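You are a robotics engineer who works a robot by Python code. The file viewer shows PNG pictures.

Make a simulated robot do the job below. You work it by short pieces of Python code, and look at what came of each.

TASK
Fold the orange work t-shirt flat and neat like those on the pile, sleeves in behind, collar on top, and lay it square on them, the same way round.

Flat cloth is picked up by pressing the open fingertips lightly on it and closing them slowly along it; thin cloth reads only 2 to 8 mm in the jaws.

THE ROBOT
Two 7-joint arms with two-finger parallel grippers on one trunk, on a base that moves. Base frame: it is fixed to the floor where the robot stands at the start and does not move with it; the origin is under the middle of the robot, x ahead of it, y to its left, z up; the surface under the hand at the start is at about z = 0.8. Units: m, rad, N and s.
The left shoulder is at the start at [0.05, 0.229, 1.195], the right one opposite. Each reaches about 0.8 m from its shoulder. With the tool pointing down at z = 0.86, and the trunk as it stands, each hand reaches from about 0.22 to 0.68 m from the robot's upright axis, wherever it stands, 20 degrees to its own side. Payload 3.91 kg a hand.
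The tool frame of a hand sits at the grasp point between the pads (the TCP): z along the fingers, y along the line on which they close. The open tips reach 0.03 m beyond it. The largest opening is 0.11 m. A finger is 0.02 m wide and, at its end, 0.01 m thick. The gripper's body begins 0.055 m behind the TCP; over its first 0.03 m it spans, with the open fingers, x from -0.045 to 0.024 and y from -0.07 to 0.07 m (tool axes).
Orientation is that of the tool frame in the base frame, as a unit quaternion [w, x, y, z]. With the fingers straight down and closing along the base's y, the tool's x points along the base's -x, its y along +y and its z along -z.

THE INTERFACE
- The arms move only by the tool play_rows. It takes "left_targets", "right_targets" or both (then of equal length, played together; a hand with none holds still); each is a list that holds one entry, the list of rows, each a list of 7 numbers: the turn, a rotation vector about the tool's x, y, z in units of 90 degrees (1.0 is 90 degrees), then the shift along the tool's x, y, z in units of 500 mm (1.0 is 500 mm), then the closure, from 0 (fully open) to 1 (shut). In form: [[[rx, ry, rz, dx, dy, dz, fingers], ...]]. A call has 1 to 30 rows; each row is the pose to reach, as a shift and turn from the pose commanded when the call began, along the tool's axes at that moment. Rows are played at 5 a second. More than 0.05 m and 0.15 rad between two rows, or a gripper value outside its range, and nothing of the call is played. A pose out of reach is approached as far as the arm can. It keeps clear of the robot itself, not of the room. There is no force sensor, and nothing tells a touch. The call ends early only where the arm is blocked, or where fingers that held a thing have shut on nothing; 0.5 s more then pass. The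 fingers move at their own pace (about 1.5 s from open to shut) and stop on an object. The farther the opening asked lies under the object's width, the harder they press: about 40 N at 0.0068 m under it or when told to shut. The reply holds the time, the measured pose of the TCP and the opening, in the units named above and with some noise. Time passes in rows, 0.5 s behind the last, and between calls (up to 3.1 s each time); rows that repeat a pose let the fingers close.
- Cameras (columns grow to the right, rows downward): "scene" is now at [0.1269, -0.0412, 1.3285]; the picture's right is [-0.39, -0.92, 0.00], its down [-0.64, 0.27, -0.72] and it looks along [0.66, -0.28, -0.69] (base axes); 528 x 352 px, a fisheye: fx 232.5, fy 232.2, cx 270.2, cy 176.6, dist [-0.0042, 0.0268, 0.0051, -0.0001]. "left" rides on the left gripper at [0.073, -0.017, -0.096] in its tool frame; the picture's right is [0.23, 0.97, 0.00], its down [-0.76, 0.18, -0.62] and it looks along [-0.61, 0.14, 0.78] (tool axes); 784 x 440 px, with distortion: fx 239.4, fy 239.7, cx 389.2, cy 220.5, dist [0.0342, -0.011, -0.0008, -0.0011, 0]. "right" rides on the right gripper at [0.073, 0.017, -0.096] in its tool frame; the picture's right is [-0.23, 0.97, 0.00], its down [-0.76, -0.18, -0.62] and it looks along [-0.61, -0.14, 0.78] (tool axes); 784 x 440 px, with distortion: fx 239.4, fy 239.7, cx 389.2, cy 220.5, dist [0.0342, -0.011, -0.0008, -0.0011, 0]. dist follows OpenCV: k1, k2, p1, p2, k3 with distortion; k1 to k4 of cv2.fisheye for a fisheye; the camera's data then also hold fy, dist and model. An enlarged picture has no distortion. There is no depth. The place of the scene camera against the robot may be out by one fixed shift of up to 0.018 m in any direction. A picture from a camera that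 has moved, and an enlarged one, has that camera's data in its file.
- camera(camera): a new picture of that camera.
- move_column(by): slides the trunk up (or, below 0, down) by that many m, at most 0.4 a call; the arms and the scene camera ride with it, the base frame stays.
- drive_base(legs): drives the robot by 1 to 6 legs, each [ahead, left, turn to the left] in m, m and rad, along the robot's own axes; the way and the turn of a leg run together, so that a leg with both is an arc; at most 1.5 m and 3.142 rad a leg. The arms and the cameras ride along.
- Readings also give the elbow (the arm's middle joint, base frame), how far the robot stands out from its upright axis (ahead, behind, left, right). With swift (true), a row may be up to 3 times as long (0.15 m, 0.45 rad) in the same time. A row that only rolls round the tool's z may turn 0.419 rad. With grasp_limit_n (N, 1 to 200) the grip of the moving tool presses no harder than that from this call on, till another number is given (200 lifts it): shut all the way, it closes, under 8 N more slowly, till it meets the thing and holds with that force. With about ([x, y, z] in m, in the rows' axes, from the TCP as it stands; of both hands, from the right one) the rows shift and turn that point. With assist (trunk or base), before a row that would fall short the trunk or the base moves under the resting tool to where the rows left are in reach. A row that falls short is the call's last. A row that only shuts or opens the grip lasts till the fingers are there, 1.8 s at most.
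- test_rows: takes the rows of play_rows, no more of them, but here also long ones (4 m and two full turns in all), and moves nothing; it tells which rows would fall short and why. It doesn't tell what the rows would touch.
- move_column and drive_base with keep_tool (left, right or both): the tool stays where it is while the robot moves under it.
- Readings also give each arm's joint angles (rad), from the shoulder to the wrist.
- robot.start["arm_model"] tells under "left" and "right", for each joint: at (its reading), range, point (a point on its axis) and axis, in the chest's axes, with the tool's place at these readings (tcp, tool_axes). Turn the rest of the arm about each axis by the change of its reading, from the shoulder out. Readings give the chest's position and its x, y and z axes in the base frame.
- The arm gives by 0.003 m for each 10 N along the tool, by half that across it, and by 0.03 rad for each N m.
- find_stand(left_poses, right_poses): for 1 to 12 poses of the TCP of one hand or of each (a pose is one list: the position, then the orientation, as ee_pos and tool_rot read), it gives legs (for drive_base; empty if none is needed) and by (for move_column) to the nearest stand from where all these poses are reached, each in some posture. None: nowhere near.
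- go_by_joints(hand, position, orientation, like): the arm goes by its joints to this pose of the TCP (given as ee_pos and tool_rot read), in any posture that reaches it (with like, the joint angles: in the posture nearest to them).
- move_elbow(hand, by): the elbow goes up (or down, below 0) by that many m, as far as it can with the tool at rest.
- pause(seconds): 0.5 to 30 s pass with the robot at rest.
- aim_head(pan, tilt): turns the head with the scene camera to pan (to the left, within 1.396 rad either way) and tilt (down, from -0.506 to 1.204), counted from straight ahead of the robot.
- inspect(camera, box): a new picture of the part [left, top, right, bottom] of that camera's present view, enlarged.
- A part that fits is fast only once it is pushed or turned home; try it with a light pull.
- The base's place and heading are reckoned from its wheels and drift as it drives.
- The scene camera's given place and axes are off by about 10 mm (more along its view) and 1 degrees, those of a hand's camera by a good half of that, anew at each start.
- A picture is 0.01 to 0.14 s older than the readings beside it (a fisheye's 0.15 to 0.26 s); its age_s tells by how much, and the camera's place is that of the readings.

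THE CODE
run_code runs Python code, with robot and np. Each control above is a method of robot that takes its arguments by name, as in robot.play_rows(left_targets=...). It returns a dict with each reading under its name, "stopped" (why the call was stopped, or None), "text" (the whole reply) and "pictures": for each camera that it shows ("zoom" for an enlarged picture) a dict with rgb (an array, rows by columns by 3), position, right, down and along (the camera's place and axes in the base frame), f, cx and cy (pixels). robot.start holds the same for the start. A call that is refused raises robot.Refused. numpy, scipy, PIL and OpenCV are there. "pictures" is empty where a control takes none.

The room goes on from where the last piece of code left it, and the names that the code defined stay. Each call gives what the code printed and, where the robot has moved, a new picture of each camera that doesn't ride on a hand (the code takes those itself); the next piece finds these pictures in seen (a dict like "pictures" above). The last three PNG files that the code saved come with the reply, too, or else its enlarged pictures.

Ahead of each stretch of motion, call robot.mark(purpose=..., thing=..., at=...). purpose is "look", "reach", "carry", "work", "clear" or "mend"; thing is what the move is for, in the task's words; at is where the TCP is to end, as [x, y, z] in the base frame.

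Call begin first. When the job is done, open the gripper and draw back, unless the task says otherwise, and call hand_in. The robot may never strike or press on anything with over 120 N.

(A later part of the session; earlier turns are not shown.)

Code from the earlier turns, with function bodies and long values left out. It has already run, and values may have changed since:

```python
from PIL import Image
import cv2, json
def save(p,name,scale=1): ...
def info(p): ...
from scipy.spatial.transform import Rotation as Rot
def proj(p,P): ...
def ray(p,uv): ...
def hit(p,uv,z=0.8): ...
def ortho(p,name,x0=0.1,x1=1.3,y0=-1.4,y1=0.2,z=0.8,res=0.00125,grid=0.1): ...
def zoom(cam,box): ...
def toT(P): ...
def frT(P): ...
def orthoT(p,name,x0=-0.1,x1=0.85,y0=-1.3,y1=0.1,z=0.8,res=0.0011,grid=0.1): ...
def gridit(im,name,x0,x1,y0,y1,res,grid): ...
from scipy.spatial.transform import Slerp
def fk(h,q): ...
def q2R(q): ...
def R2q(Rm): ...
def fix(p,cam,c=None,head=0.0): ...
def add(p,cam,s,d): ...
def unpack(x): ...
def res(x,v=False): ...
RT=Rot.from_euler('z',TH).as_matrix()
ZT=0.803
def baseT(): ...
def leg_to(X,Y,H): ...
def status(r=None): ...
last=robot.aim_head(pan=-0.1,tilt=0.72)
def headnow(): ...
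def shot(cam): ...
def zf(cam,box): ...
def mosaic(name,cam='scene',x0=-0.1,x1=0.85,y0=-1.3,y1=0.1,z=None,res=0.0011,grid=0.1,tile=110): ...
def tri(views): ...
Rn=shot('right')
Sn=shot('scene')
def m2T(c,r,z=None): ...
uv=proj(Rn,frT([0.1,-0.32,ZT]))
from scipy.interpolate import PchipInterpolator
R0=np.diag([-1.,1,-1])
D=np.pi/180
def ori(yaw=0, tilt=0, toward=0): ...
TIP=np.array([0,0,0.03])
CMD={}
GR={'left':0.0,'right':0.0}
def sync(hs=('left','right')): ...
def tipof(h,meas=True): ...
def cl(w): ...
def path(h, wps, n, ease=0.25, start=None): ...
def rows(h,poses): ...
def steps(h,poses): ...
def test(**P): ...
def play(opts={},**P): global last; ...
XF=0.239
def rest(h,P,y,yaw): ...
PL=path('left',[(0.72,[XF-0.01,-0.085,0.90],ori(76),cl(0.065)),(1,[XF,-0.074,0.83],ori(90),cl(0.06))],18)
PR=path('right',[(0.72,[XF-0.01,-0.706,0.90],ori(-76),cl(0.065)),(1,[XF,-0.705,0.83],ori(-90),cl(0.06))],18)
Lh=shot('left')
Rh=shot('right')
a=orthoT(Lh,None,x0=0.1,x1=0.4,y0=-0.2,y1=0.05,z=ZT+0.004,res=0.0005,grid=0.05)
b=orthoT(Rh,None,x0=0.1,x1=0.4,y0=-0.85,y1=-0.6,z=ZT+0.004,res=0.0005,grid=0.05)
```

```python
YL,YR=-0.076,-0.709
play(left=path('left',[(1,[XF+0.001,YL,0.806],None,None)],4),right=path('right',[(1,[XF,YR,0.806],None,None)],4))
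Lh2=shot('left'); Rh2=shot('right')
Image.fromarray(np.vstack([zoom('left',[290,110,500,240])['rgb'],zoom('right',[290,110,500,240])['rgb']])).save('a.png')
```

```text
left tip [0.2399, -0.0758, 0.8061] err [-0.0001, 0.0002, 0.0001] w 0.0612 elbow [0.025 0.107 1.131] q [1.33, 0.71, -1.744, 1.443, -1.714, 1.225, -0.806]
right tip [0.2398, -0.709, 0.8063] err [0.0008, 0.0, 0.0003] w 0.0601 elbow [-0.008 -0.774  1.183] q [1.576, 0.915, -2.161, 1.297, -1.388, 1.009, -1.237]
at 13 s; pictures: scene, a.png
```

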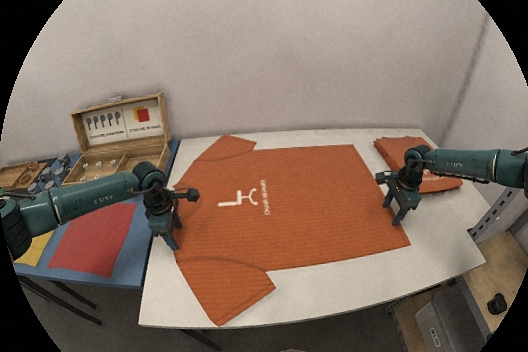

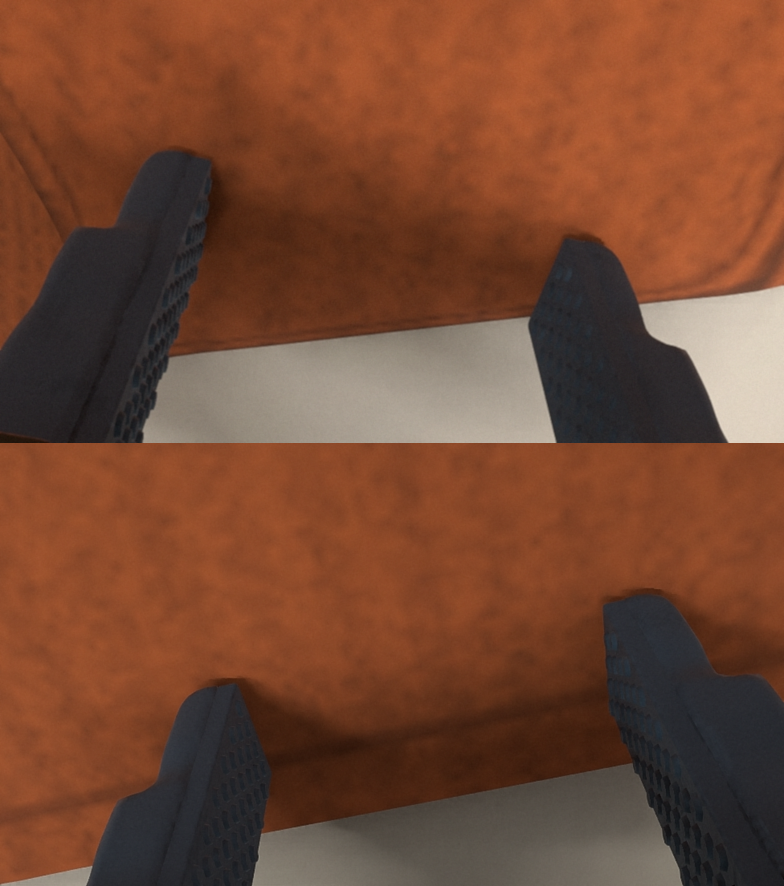

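```python
def planez(pa,pb,box,zs=np.arange(0.785,0.825,0.001)):
    out=[]
    for z in zs:
        a=orthoT(pa,None,*box,z=z,res=0.0007,grid=0).astype(float)[...,0]; b=orthoT(pb,None,*box,z=z,res=0.0007,grid=0).astype(float)[...,0]
        a=cv2.GaussianBlur(a,(0,0),1)-cv2.GaussianBlur(a,(0,0),6); b=cv2.GaussianBlur(b,(0,0),1)-cv2.GaussianBlur(b,(0,0),6)
        out.append((a*b).sum()/np.sqrt((a*a).sum()*(b*b).sum()))
    i=int(np.argmax(out)); return zs[i],out[i]
print(planez(Lh,Lh2,(0.30,0.42,-0.115,-0.065)),planez(Lh,Lh2,(0.08,0.18,-0.16,-0.11)))
print(planez(Rh,Rh2,(0.11,0.17,-0.735,-0.66)),planez(Rh,Rh2,(0.31,0.40,-0.735,-0.69)))
for h,pts in (('left',[(212,160),(565,238)]),('right',[(238,683-443),(604,603-443)])):
    z=zf(h,[290,110,500,240]); d=ray(z,pts)@RT; o=toT(z['position']); w=last[h+'_width']
    u=d/(-d[:,2:]); depth=w/np.linalg.norm(u[0]-u[1]); print(h,'cam',o,'tip corners',o+u*depth)
```

```text
(np.float64(0.803), np.float64(0.9662269637278383)) (np.float64(0.805), np.float64(0.98620269596616))
(np.float64(0.809), np.float64(0.9423021799292693)) (np.float64(0.808), np.float64(0.8894321776480434))
left cam [ 0.257 -0.146  0.939] tip corners [[ 0.27  -0.085  0.813]
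 [ 0.209 -0.084  0.813]]
right cam [ 0.253 -0.639  0.94 ] tip corners [[ 0.216 -0.699  0.818]
 [ 0.276 -0.699  0.818]]
at 13 s; pictures: 070_zoom.png, 071_zoom.png
```

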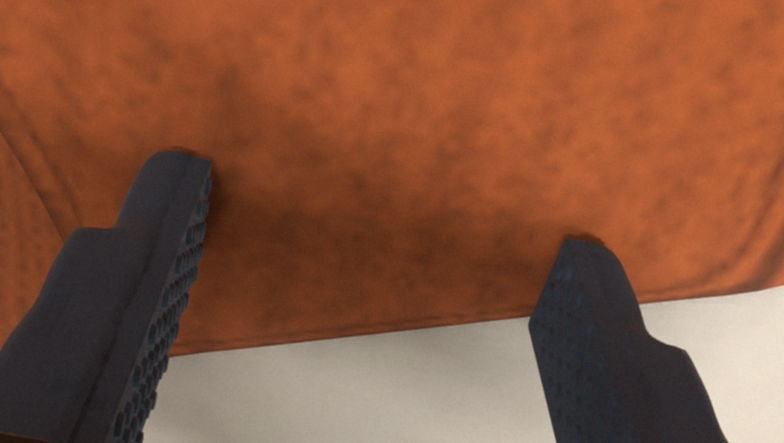

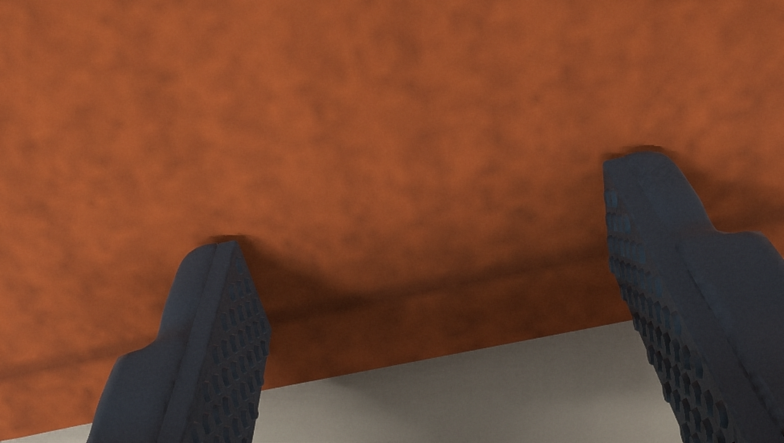

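```python
play(left=path('left',[(1,[XF+0.001,YL,0.798],None,None)],2),right=path('right',[(1,[XF-0.002,YR,0.798],None,None)],2))
def tips(name='a.png',box=[290,110,500,240]): Image.fromarray(np.vstack([zoom('left',box)['rgb'],zoom('right',box)['rgb']])).save(name)
tips()
```

```text
left tip [0.2408, -0.076, 0.8023] err [0.0008, -0.0, 0.0043] w 0.0598 elbow [0.025 0.105 1.129] q [1.321, 0.707, -1.744, 1.436, -1.723, 1.213, -0.799]
right tip [0.238, -0.7086, 0.801] err [0.001, 0.0004, 0.003] w 0.0601 elbow [-0.008 -0.774  1.18 ] q [1.562, 0.913, -2.161, 1.295, -1.395, 0.993, -1.234]
at 14 s; pictures: scene, a.png
```

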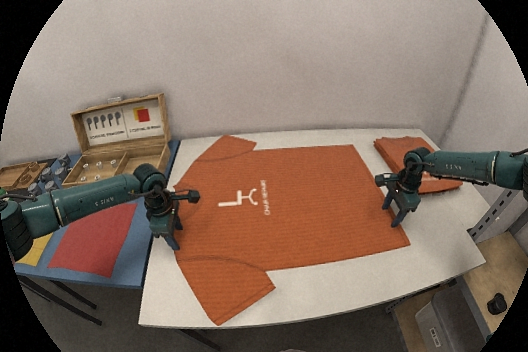

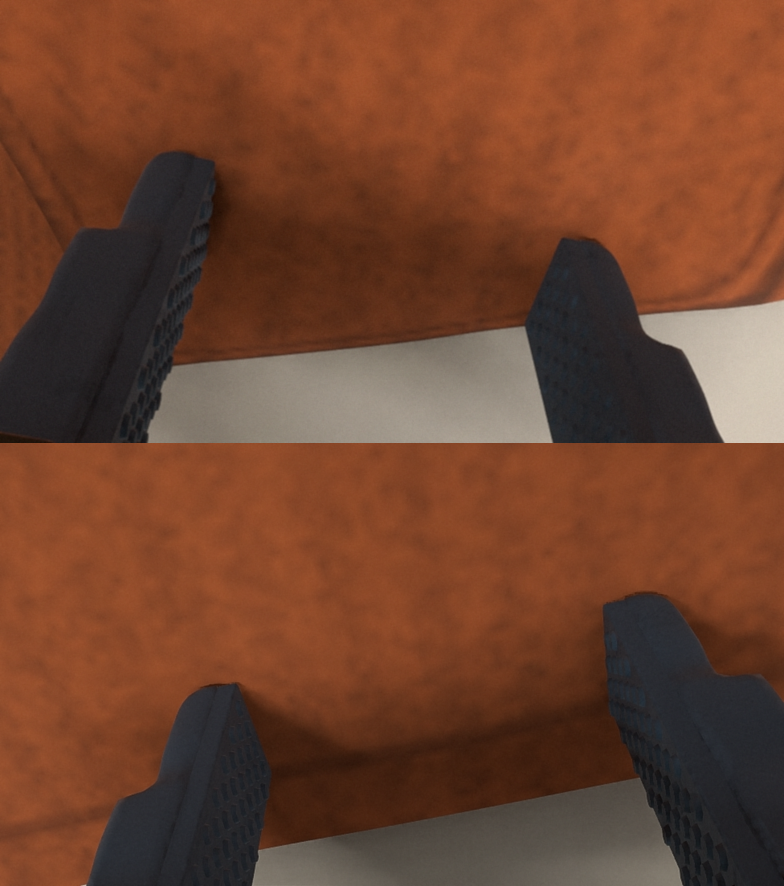

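```python
robot.mark(purpose='work',thing='orange t-shirt: pinch the near fold line',at=frT([XF,YL,0.83]).tolist())
def pinch(h,z,n=12):
    t=tipof(h,False); t[2]=z
    return path(h,[(0.1,t,None,GR[h]+0.03),(0.9,t,None,1),(1,t,None,1)],n,ease=0)
play(left=pinch('left',0.800),right=pinch('right',0.799))
tips(box=[250,80,540,260])
Z=zf('scene',[130,120,440,330]); save(Z,'b.png',2)
```

```text
left tip [0.2403, -0.0766, 0.8026] err [0.0003, -0.0006, 0.0026] w 0.0064 elbow [0.025 0.105 1.129] q [1.323, 0.707, -1.744, 1.443, -1.73, 1.215, -0.792]
right tip [0.2372, -0.7084, 0.8014] err [0.0002, 0.0006, 0.0024] w 0.0066 elbow [-0.01  -0.775  1.181] q [1.564, 0.918, -2.161, 1.306, -1.4, 0.991, -1.23]
at 23 s; pictures: scene, a.png, b.png
```

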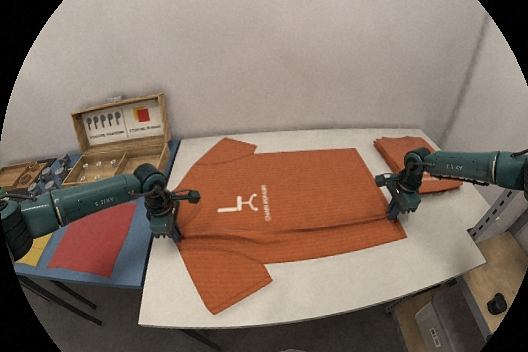

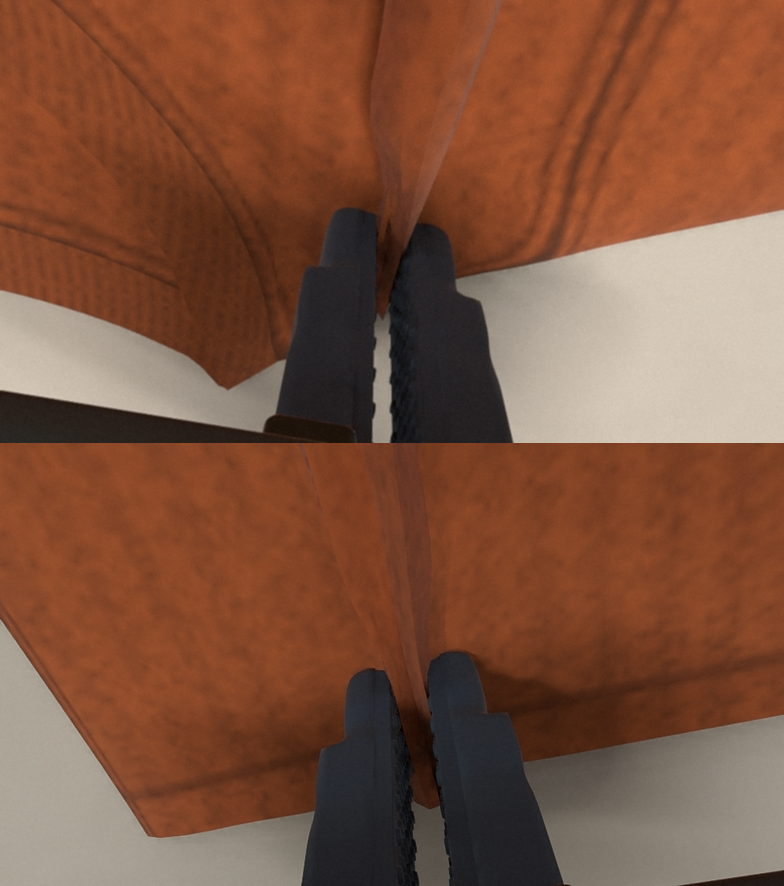

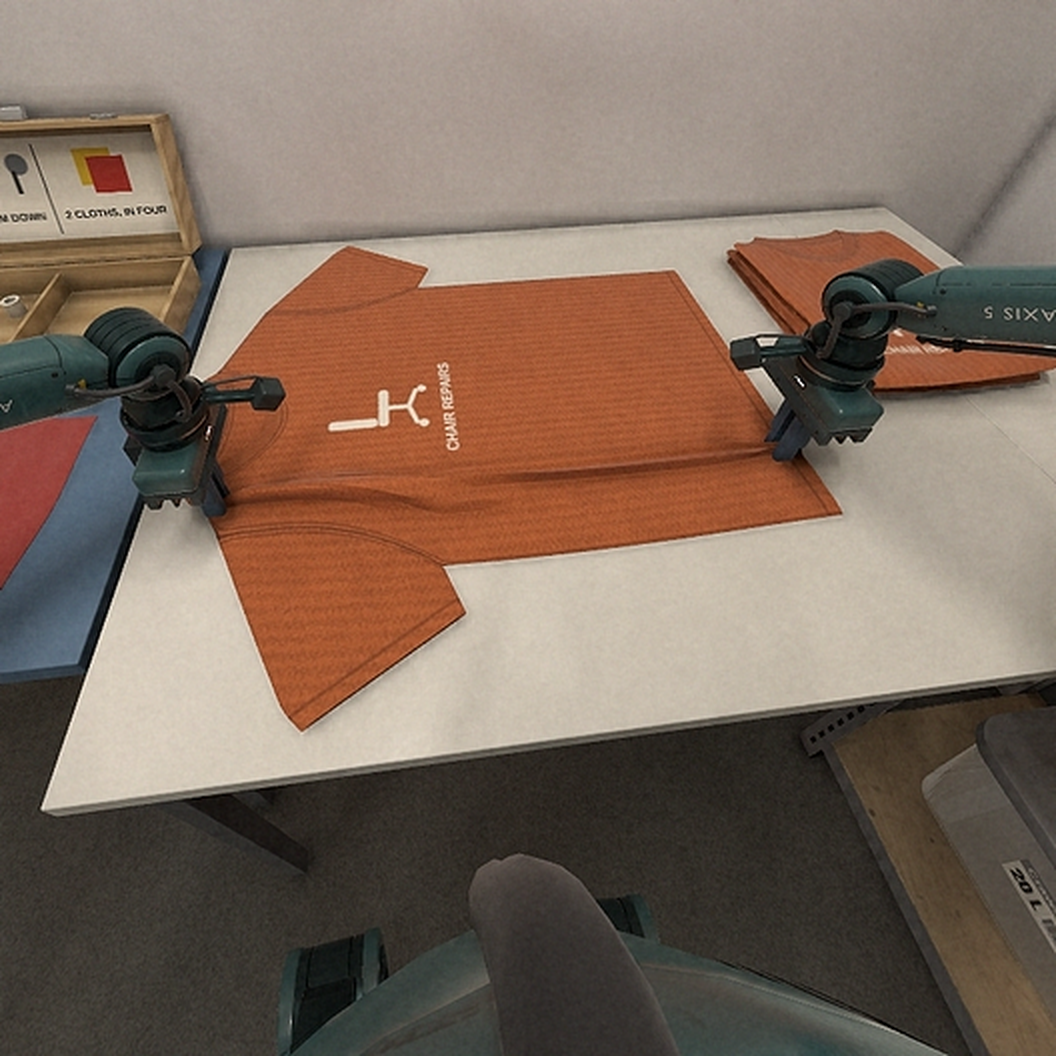

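```python
def lift1(h,y): return path(h,[(0.3,[XF+0.015,y,0.88],None,None),(1,[0.32,y,1.05],None,None)],14)
def lay1(h,y,yaw,tilt,xe,start=None): return path(h,[(0.45,[0.20,y,0.935],ori(yaw,tilt*0.4,0),None),(0.85,[xe+0.025,y,0.835],ori(yaw,tilt*0.9,0),None),(1,[xe,y,0.814],ori(yaw,tilt,0),None)],16,start=start)
AL=lift1('left',YL+0.002); AR=lift1('right',YR-0.002)
for tilt,xe in ((25,0.08),(15,0.08),(0,0.08)):
    test(left=AL+lay1('left',YL+0.002,90,tilt,xe,AL[-1]),right=AR+lay1('right',YR-0.002,-90,tilt,xe,AR[-1]))
robot.mark(purpose='work',thing='orange t-shirt: fold the near side and sleeve in behind',at=frT([0.08,YL,0.845]).tolist())
play(left=AL,right=AR)
tips(box=[150,0,640,280])
Z=zf('scene',[110,60,460,330]); save(Z,'b.png',2)
```

```text
left max step (np.float64(0.031), 0.043)
right max step (np.float64(0.031), 0.043)
every row is in reach
left max step (np.float64(0.03), 0.026)
right max step (np.float64(0.03), 0.026)
every row is in reach
left max step (np.float64(0.03), 0.0)
right max step (np.float64(0.03), 0.0)
every row is in reach
left tip [0.3207, -0.0744, 1.0504] err [0.0007, -0.0004, 0.0004] w 0.0064 elbow [0.057 0.067 1.233] q [1.71, 0.557, -1.567, 1.112, -1.497, 1.691, -1.012]
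right tip [0.3202, -0.711, 1.0501] err [0.0002, -0.0, 0.0001] w 0.0066 elbow [ 0.021 -0.733  1.268] q [1.916, 0.731, -2.026, 0.922, -1.236, 1.555, -1.438]
at 27 s; pictures: scene, a.png, b.png
```

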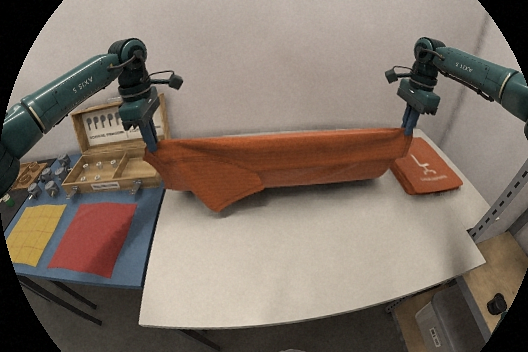

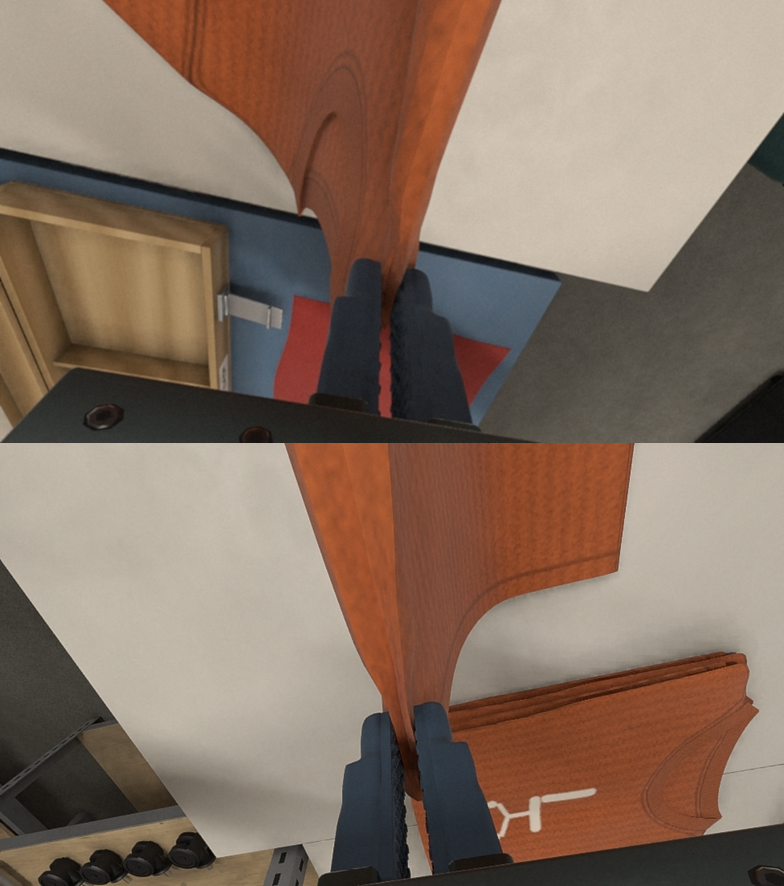

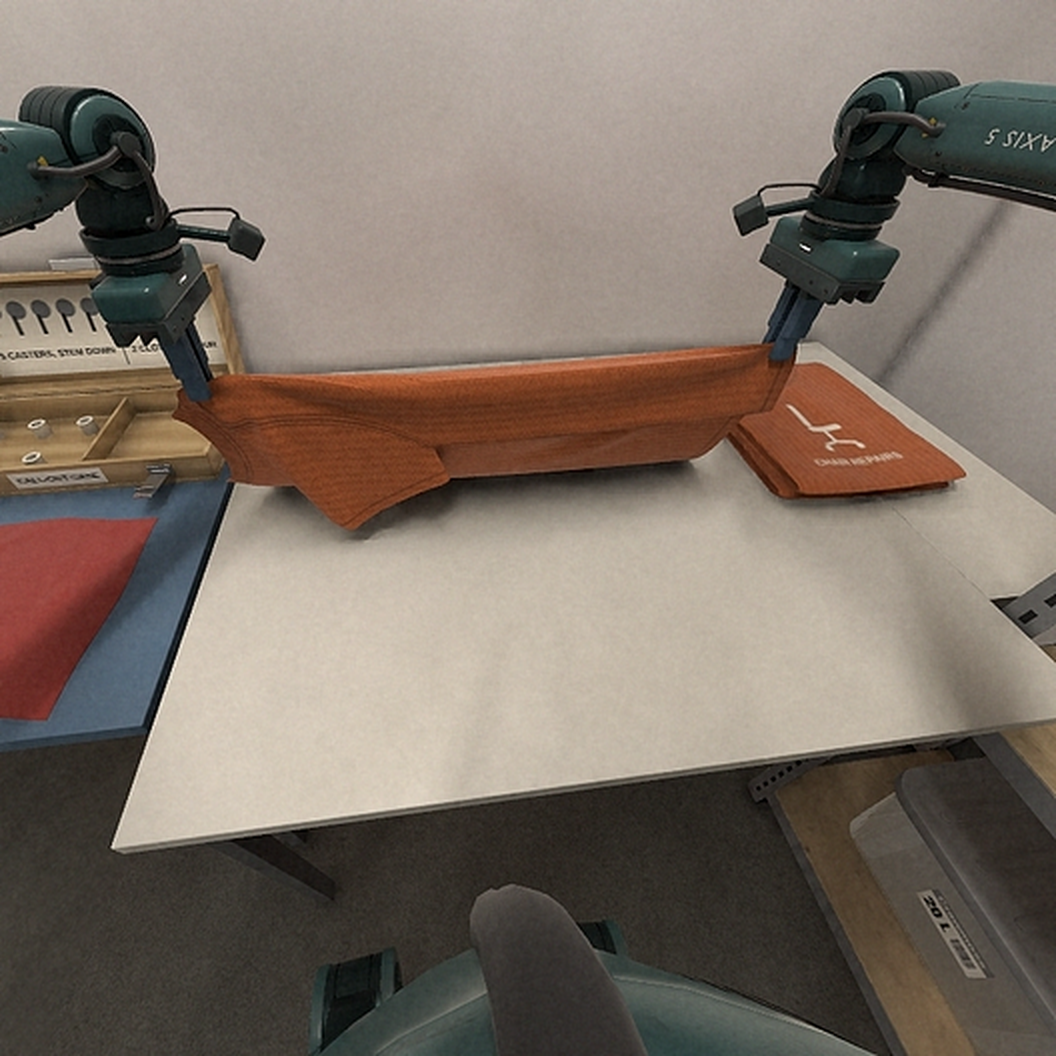

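```python
Lh=shot('left'); save(Lh,'a.png',1.5)
Rh=shot('right'); save(Rh,'b.png',1.5)
Z2=zf('scene',[140,125,290,230]); save(Z2,'c.png',2)
```

```text
at 31 s; pictures: a.png, b.png, c.png
```

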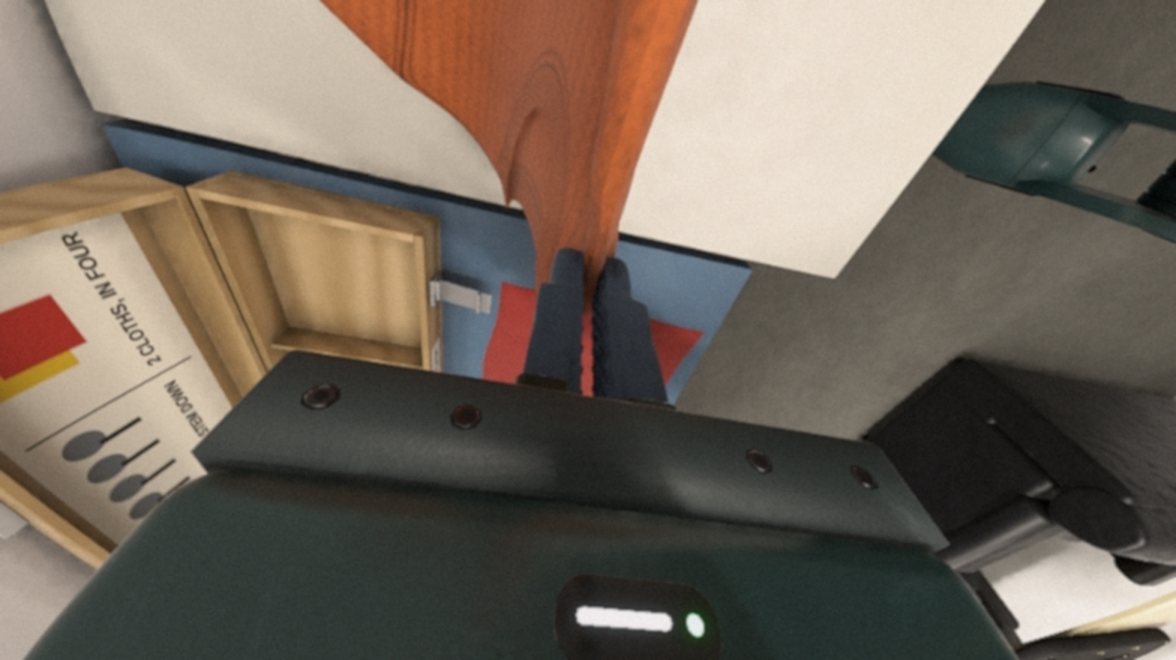

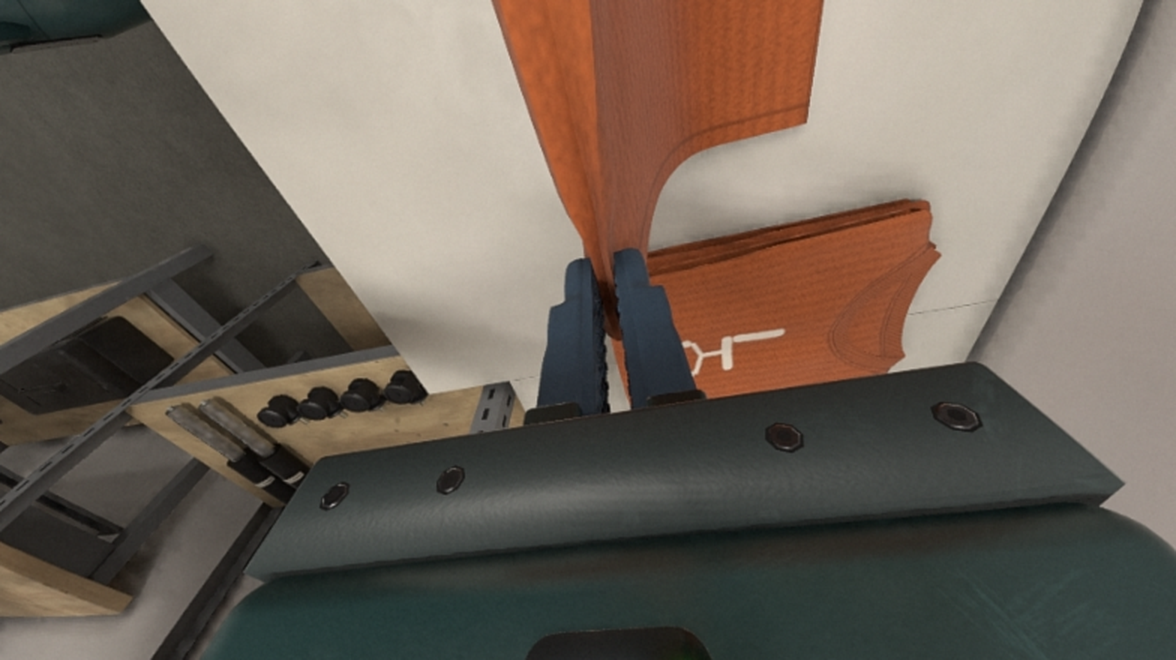

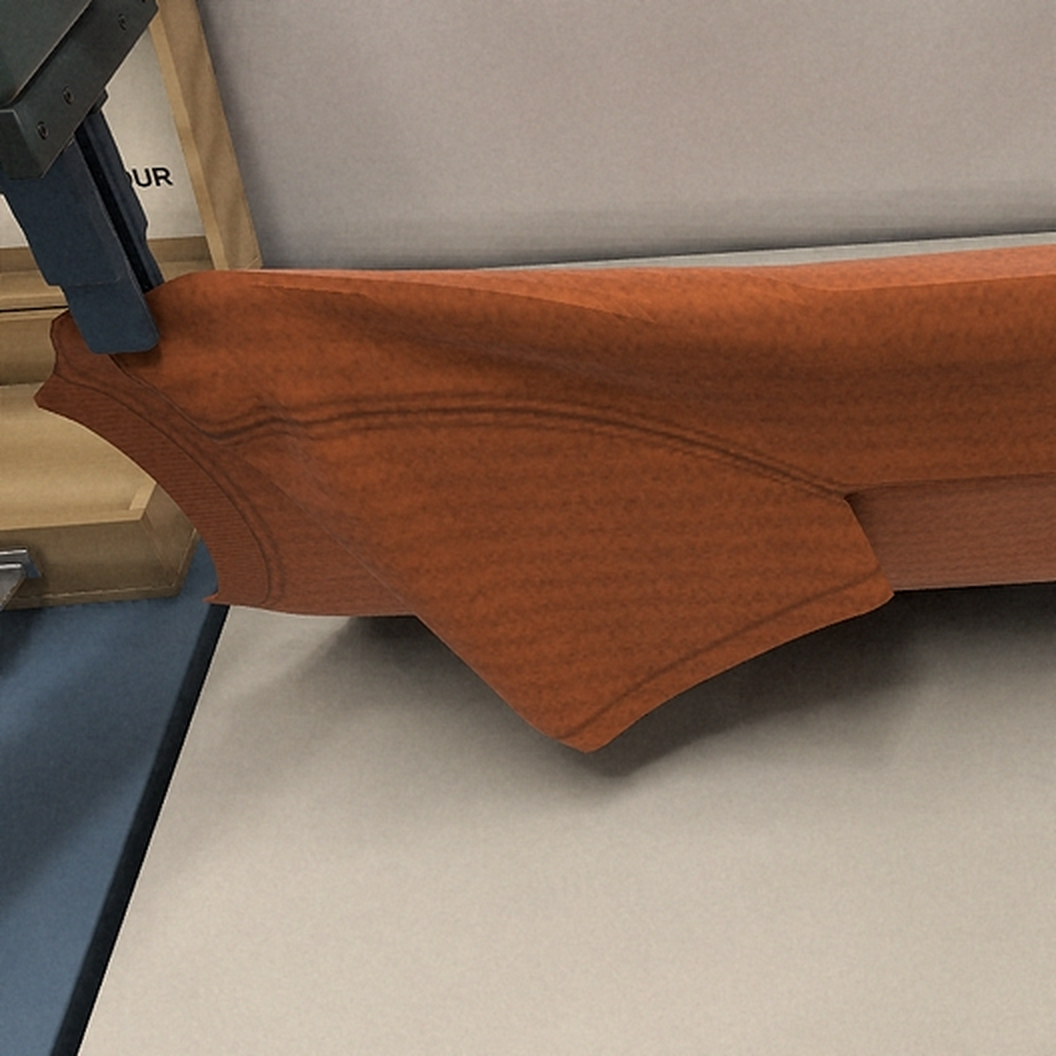

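```python
def lay1(h,y,yaw,tilt,xe): return path(h,[(0.2,[0.272,y,1.008],ori(yaw,tilt*0.3,0),None),(0.45,[0.21,y,0.948],ori(yaw,tilt*0.75,0),None),(0.68,[0.152,y,0.892],ori(yaw,tilt,0),None),(1,[xe,y,0.822],ori(yaw,tilt,0),None)],18)
BL=lay1('left',YL+0.002,90,28,0.078); BR=lay1('right',YR-0.002,-90,28,0.078)
t=robot.test_rows(left_targets=[rows('left',BL)],right_targets=[rows('right',BR)]); print(t['text'])
if 'every row' in t['text']:
    play(left=BL,right=BR)
    tips(box=[150,0,640,280])
    mosaic('b.png',x0=-0.1,x1=0.7,y0=-0.9,y1=0.1,res=0.0009)
```

```text
every row is in reach
left tip [0.078, -0.0737, 0.8228] err [0.0, 0.0003, 0.0008] w 0.0062 elbow [-0.092  0.197  1.13 ] q [1.129, 1.171, -1.911, 2.396, -2.791, 1.18, -0.005]
right tip [0.0785, -0.7106, 0.8219] err [0.0005, 0.0004, -0.0001] w 0.0062 elbow [-0.231 -0.849  1.185] q [1.48, 1.686, -2.201, 2.208, -2.524, 0.665, -0.585]
at 35 s; pictures: scene, a.png, b.png
```

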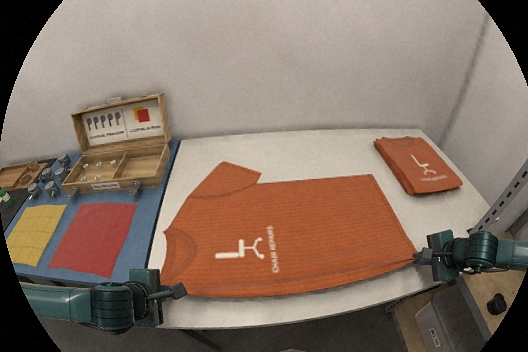

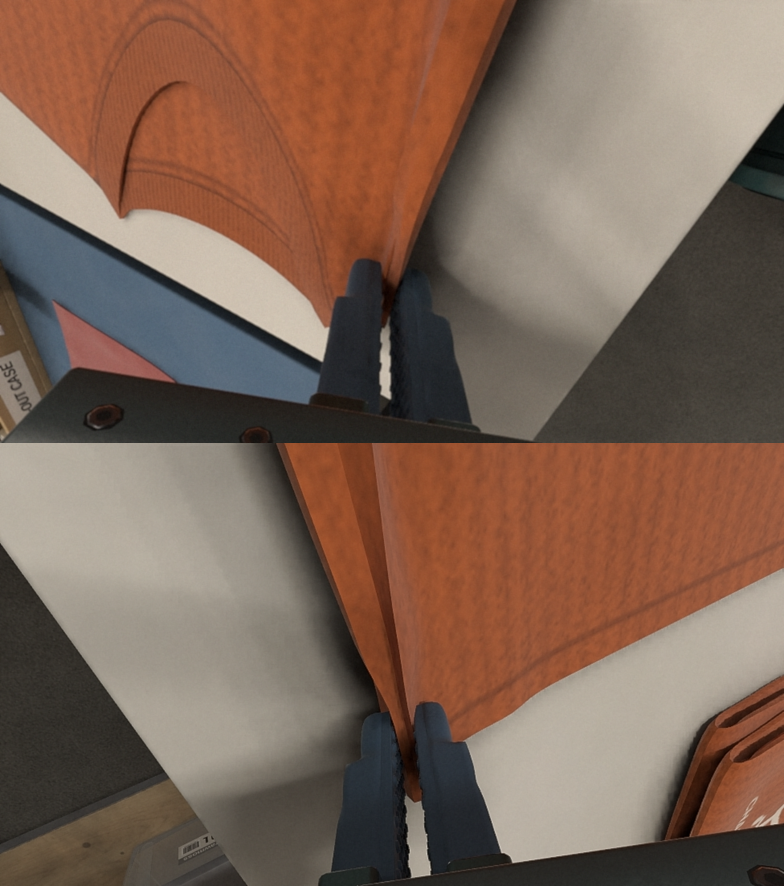

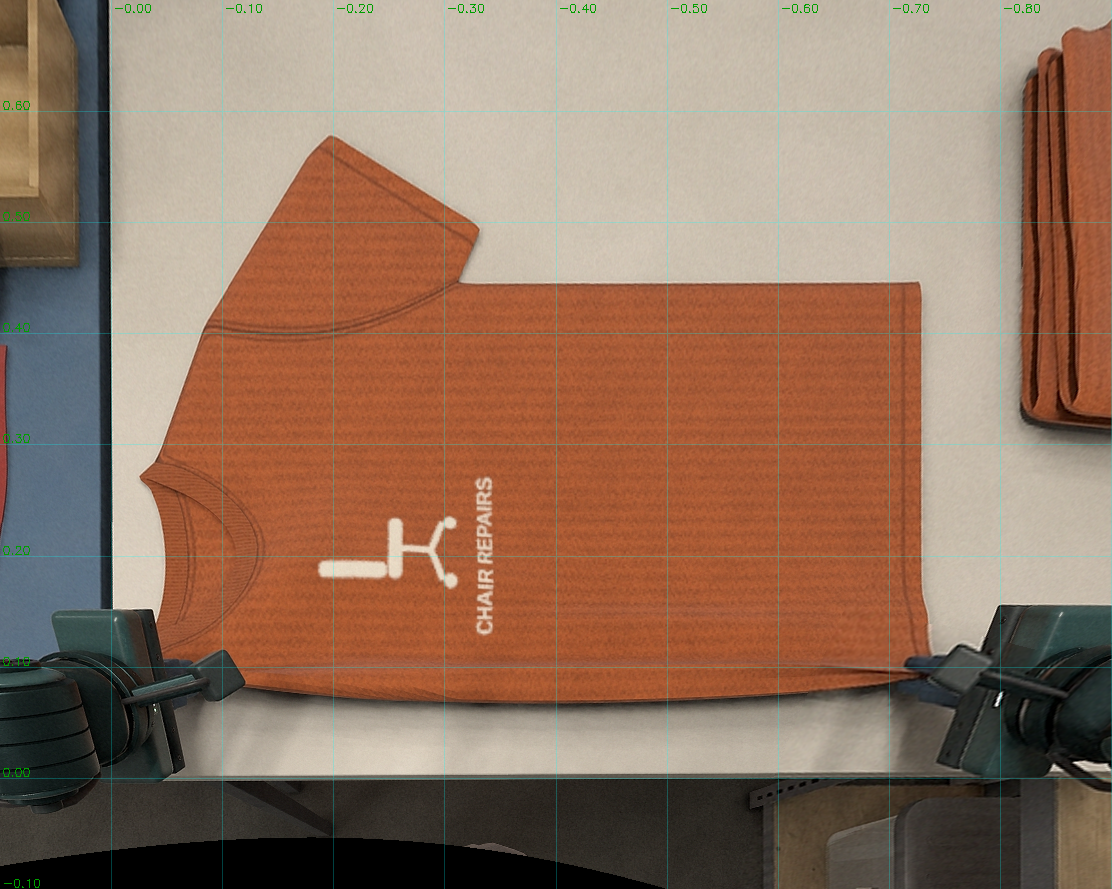

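```python
XF2=0.337
def rel1(h,y,yaw):
    a=path(h,[(0.4,[0.075,y,0.816],None,None),(1,[0.075,y,0.817],None,cl(0.032))],4,ease=0)
    b=path(h,[(0.2,[0.055,y,0.85],ori(yaw,22,0),cl(0.04)),(0.4,[0.10,y,0.895],ori(yaw,10,0),cl(0.05)),(0.8,[0.29,y-0.003,0.875],ori(yaw),cl(0.06)),(1,[XF2,y-0.003,0.826],ori(yaw),cl(0.06))],18,start=a[-1])
    return a+b
CL_=rel1('left',YL,90); CR_=rel1('right',YR,-90)
def down(h,P,z): 
    t=P[-1][0]+P[-1][1]@TIP; t[2]=z
    return path(h,[(1,t,None,None)],2,start=P[-1])
test(left=CL_+down('left',CL_,0.798),right=CR_+down('right',CR_,0.798))
```

```text
left max step (np.float64(0.041), 0.074)
right max step (np.float64(0.041), 0.074)
every row is in reach
at 35 s; pictures: scene
```

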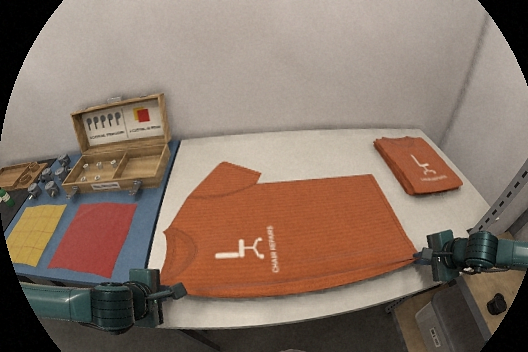

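```python
robot.mark(purpose='clear',thing='orange t-shirt, near fold',at=frT([0.06,YL,0.90]).tolist())
play(left=CL_[:11],right=CR_[:11])
print(last['left_width'],last['right_width'])
robot.mark(purpose='reach',thing='orange t-shirt, far fold line at shoulder and hem',at=frT([XF2,YL,0.835]).tolist())
play(left=CL_[11:],right=CR_[11:]); status()
tips(box=[150,0,640,280])
mosaic('b.png',x0=-0.1,x1=0.7,y0=-0.9,y1=0.1,res=0.0009);
```

```text
left tip [0.0878, -0.0761, 0.8924] err [0.0004, -0.0001, 0.0011] w 0.0482 elbow [-0.073  0.195  1.171] q [1.431, 1.155, -1.785, 2.365, -2.075, 1.309, -0.283]
right tip [0.0873, -0.7087, 0.8915] err [-0.0002, 0.0003, 0.0002] w 0.0482 elbow [-0.212 -0.85   1.189] q [1.553, 1.637, -1.881, 2.185, -1.894, 1.122, -0.942]
0.0482 0.0482
left tip [0.3366, -0.0796, 0.826] err [-0.0004, -0.0006, 0.0] w 0.0596 elbow [0.069 0.03  1.129] q [1.351, 0.428, -1.677, 0.874, -1.6, 1.29, -1.117]
right tip [0.3371, -0.7118, 0.8261] err [0.0001, 0.0002, 0.0001] w 0.0596 elbow [ 0.05  -0.695  1.134] q [1.351, 0.592, -1.721, 0.602, -1.447, 1.267, -1.562]
t 45.5 stopped None base [-0.259 -0.314  0.   ] chest z 1.1947 out [0.66, 0.3, 0.4, 0.45]
left [0.3366, -0.0797, 0.856] z [ 0.  0. -1.] x [-0. -1. -0.] w 0.0596 elbow [0.069 0.03  1.129] q [1.351, 0.428, -1.677, 0.874, -1.6, 1.29, -1.117]
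right [0.3371, -0.7119, 0.8561] z [-0.  0. -1.] x [-0.  1.  0.] w 0.0596 elbow [ 0.05  -0.695  1.134] q [1.351, 0.592, -1.721, 0.602, -1.447, 1.267, -1.562]
at 45 s; pictures: scene, a.png, b.png
```

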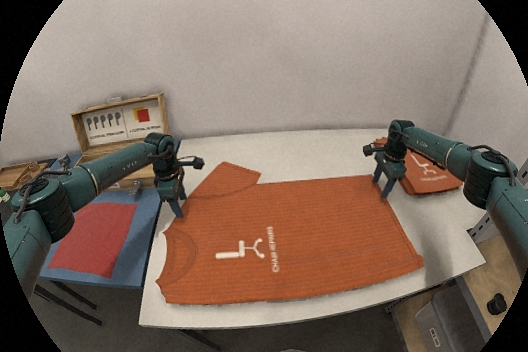

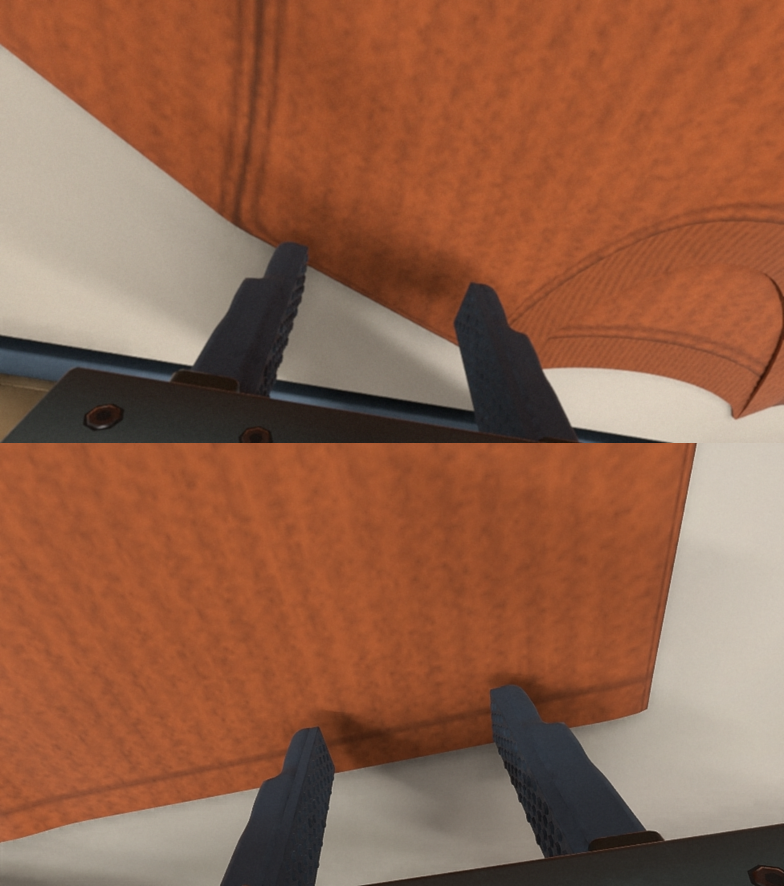

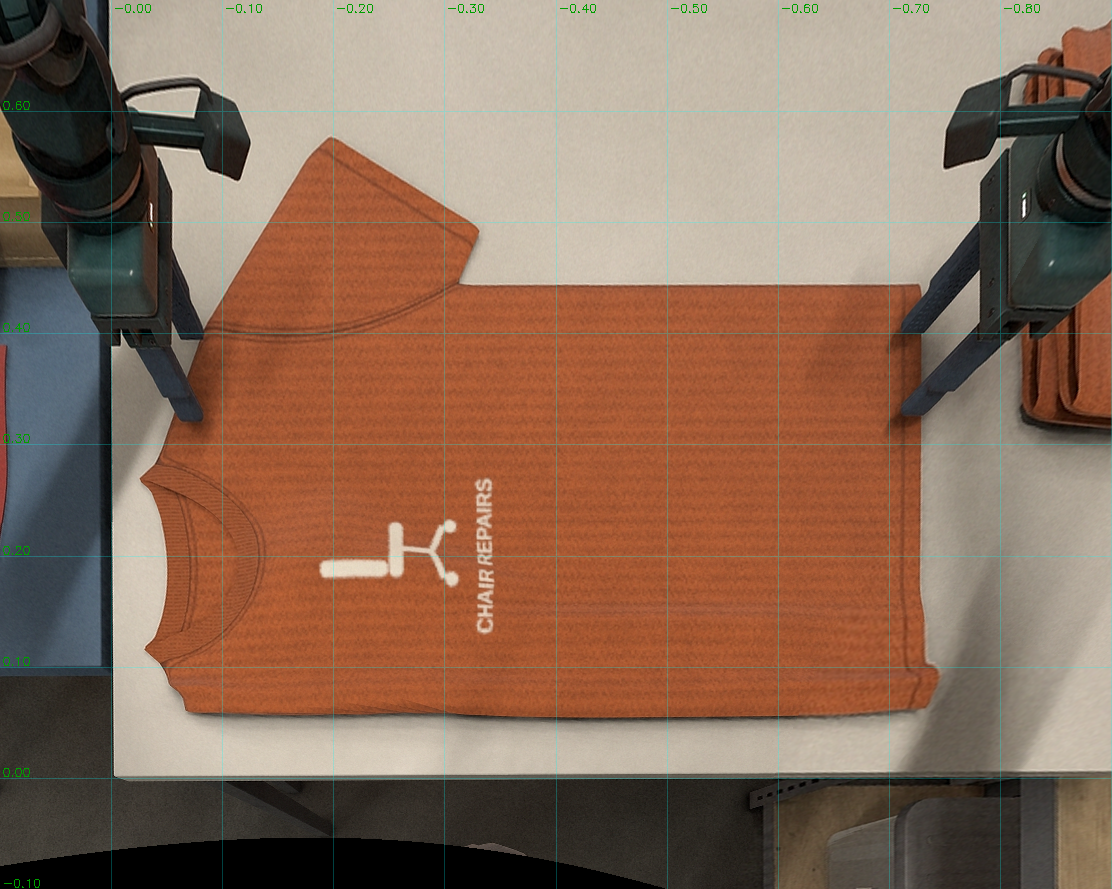

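```python
save(zf('scene',[375,225,445,285]),'c.png',1.5)
XF2=0.335; YL2,YR2=-0.079,-0.711
robot.mark(purpose='work',thing='orange t-shirt: pinch the far fold line',at=frT([XF2,YL2,0.83]).tolist())
play(left=path('left',[(1,[XF2+0.001,YL2,0.7995],None,None)],4),right=path('right',[(1,[XF2,YR2,0.7985],None,None)],4))
tips()
```

```text
left tip [0.3362, -0.0788, 0.8028] err [0.0002, 0.0002, 0.0033] w 0.0596 elbow [0.069 0.021 1.117] q [1.307, 0.398, -1.679, 0.812, -1.606, 1.25, -1.147]
right tip [0.3354, -0.7115, 0.8018] err [0.0004, -0.0005, 0.0033] w 0.0596 elbow [ 0.053 -0.684  1.119] q [1.3, 0.548, -1.71, 0.52, -1.44, 1.23, -1.602]
at 47 s; pictures: scene, c.png, a.png
```

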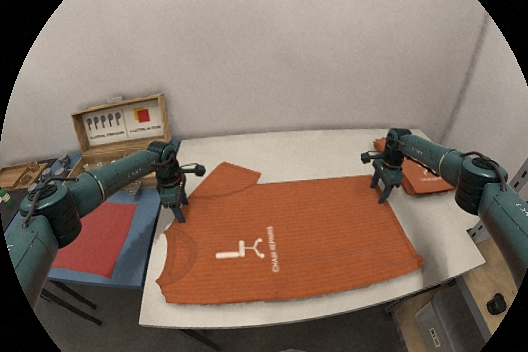

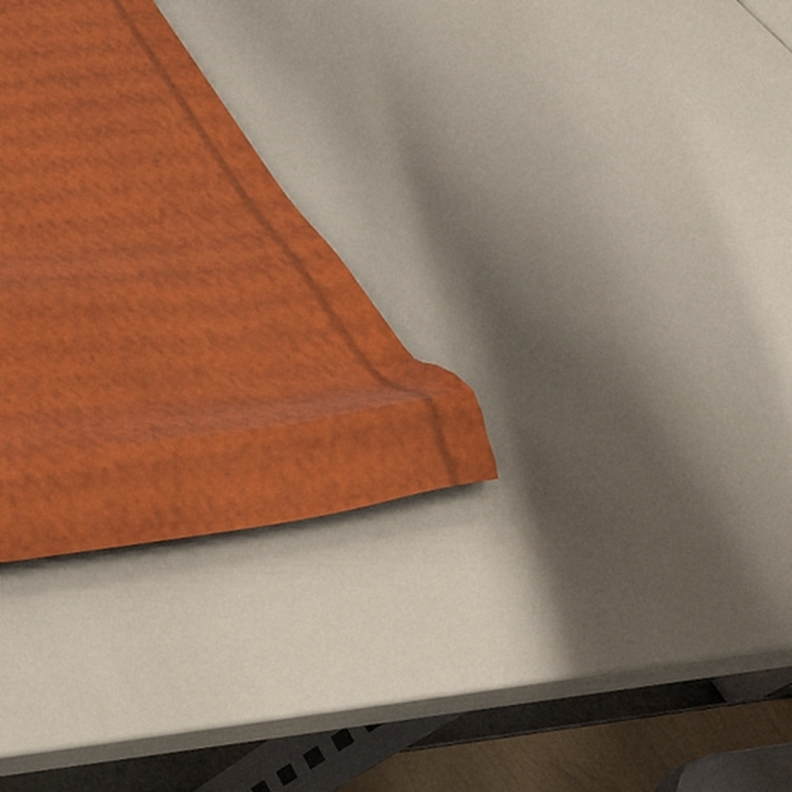

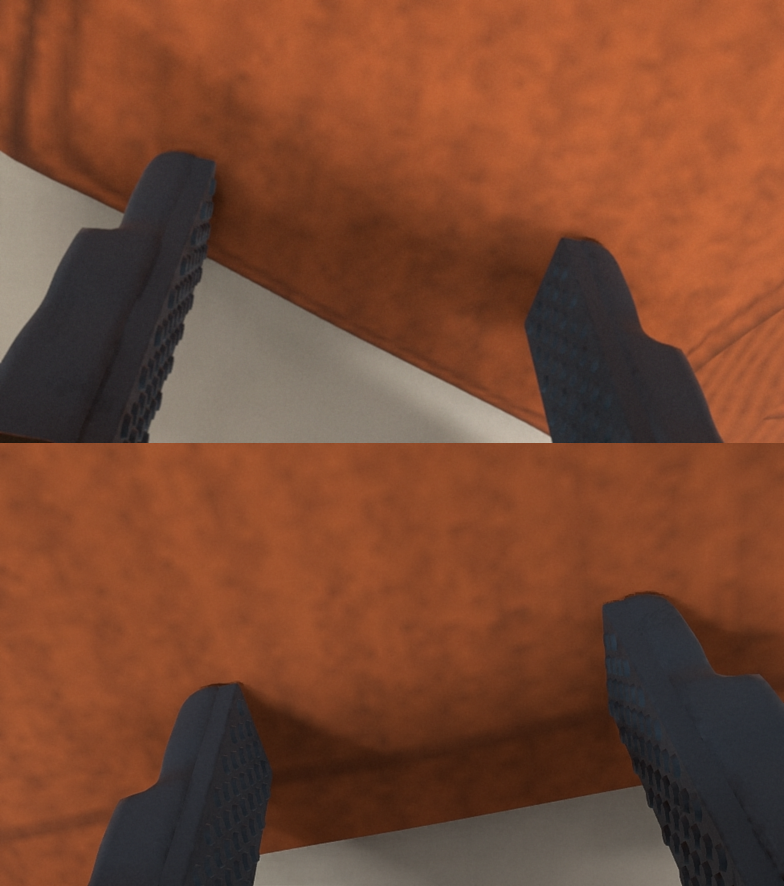

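```python
def pinch2(h,z,shift,n=12):
    t=tipof(h,False); t[2]=z; sh=np.array([shift[0],shift[1],0])
    return path(h,[(0.08,t+0.12*sh,None,GR[h]+0.02),(0.8,t+sh,None,0.94),(0.9,t+sh,None,1),(1,t+sh,None,1)],n,ease=0)
play(left=pinch2('left',0.8002,(-0.026,0)),right=pinch2('right',0.7992,(-0.026,0)))
tips(box=[250,80,540,260])
mosaic('b.png',x0=-0.1,x1=0.7,y0=-0.9,y1=0.1,res=0.0009);
```

```text
left tip [0.3105, -0.0795, 0.8026] err [0.0005, -0.0005, 0.0024] w 0.0048 elbow [0.057 0.05  1.121] q [1.314, 0.497, -1.698, 1.021, -1.639, 1.239, -1.025]
right tip [0.3103, -0.7105, 0.8021] err [0.0013, 0.0005, 0.0029] w 0.0037 elbow [ 0.029 -0.725  1.129] q [1.318, 0.705, -1.737, 0.82, -1.484, 1.19, -1.452]
at 55 s; pictures: scene, a.png, b.png
```

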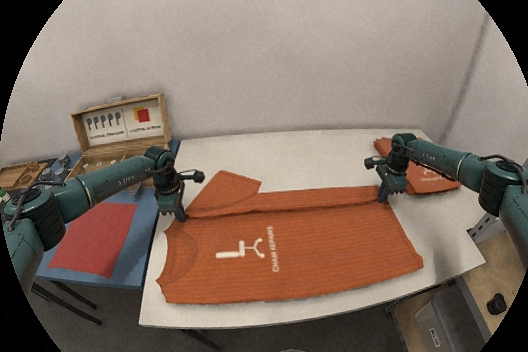

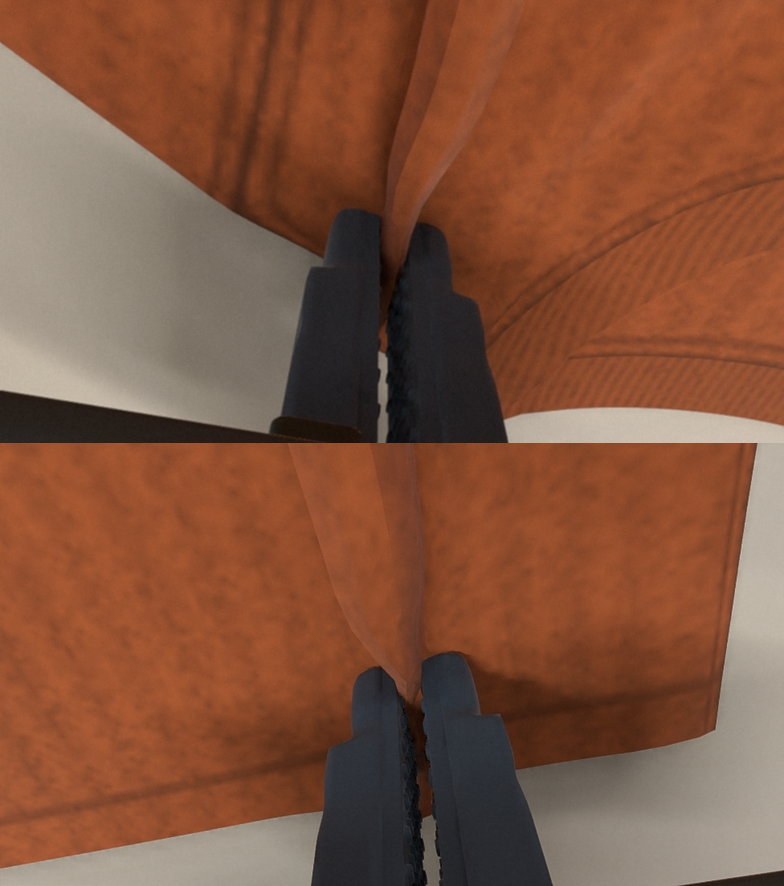

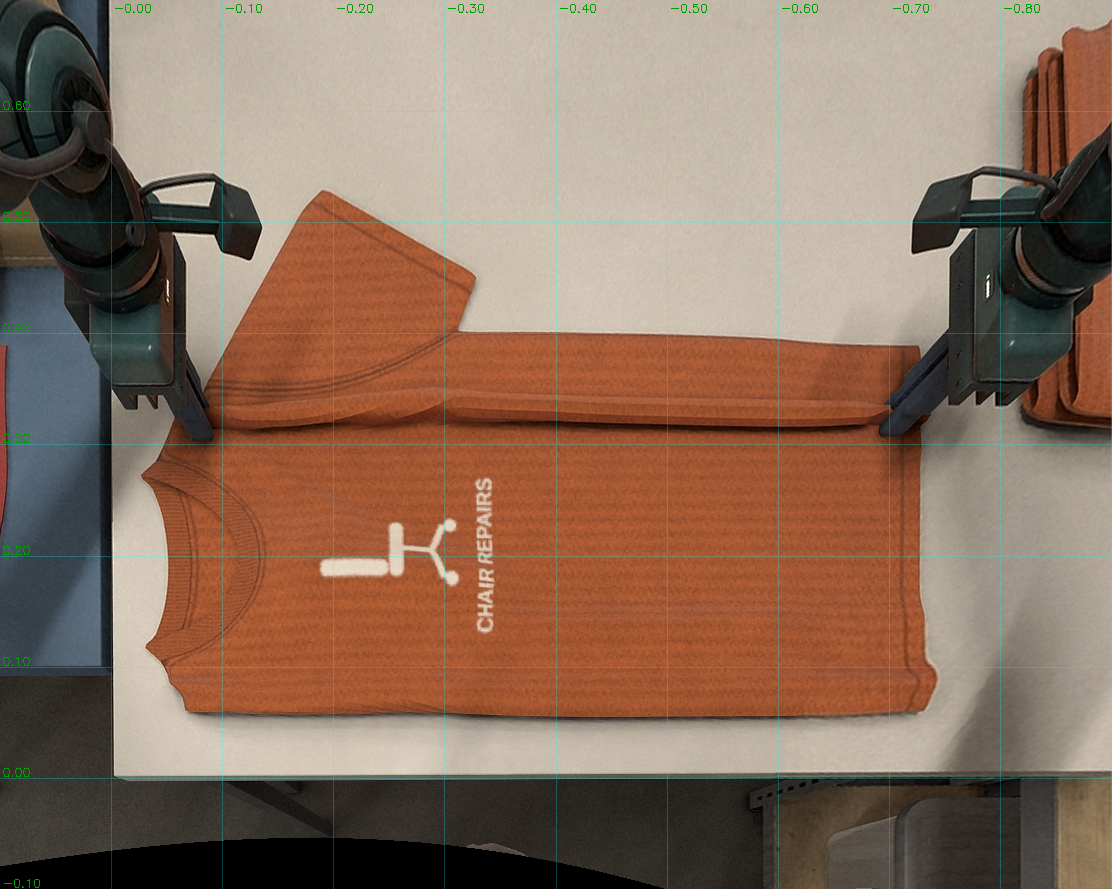

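```python
save(zf('right',[350,130,450,250]),'a.png',1.5)
save(zf('scene',[358,170,408,220]),'b.png',1.6)
save(zf('scene',[160,185,210,235]),'c.png',1.6)
```

```text
at 55 s; pictures: a.png, b.png, c.png
```

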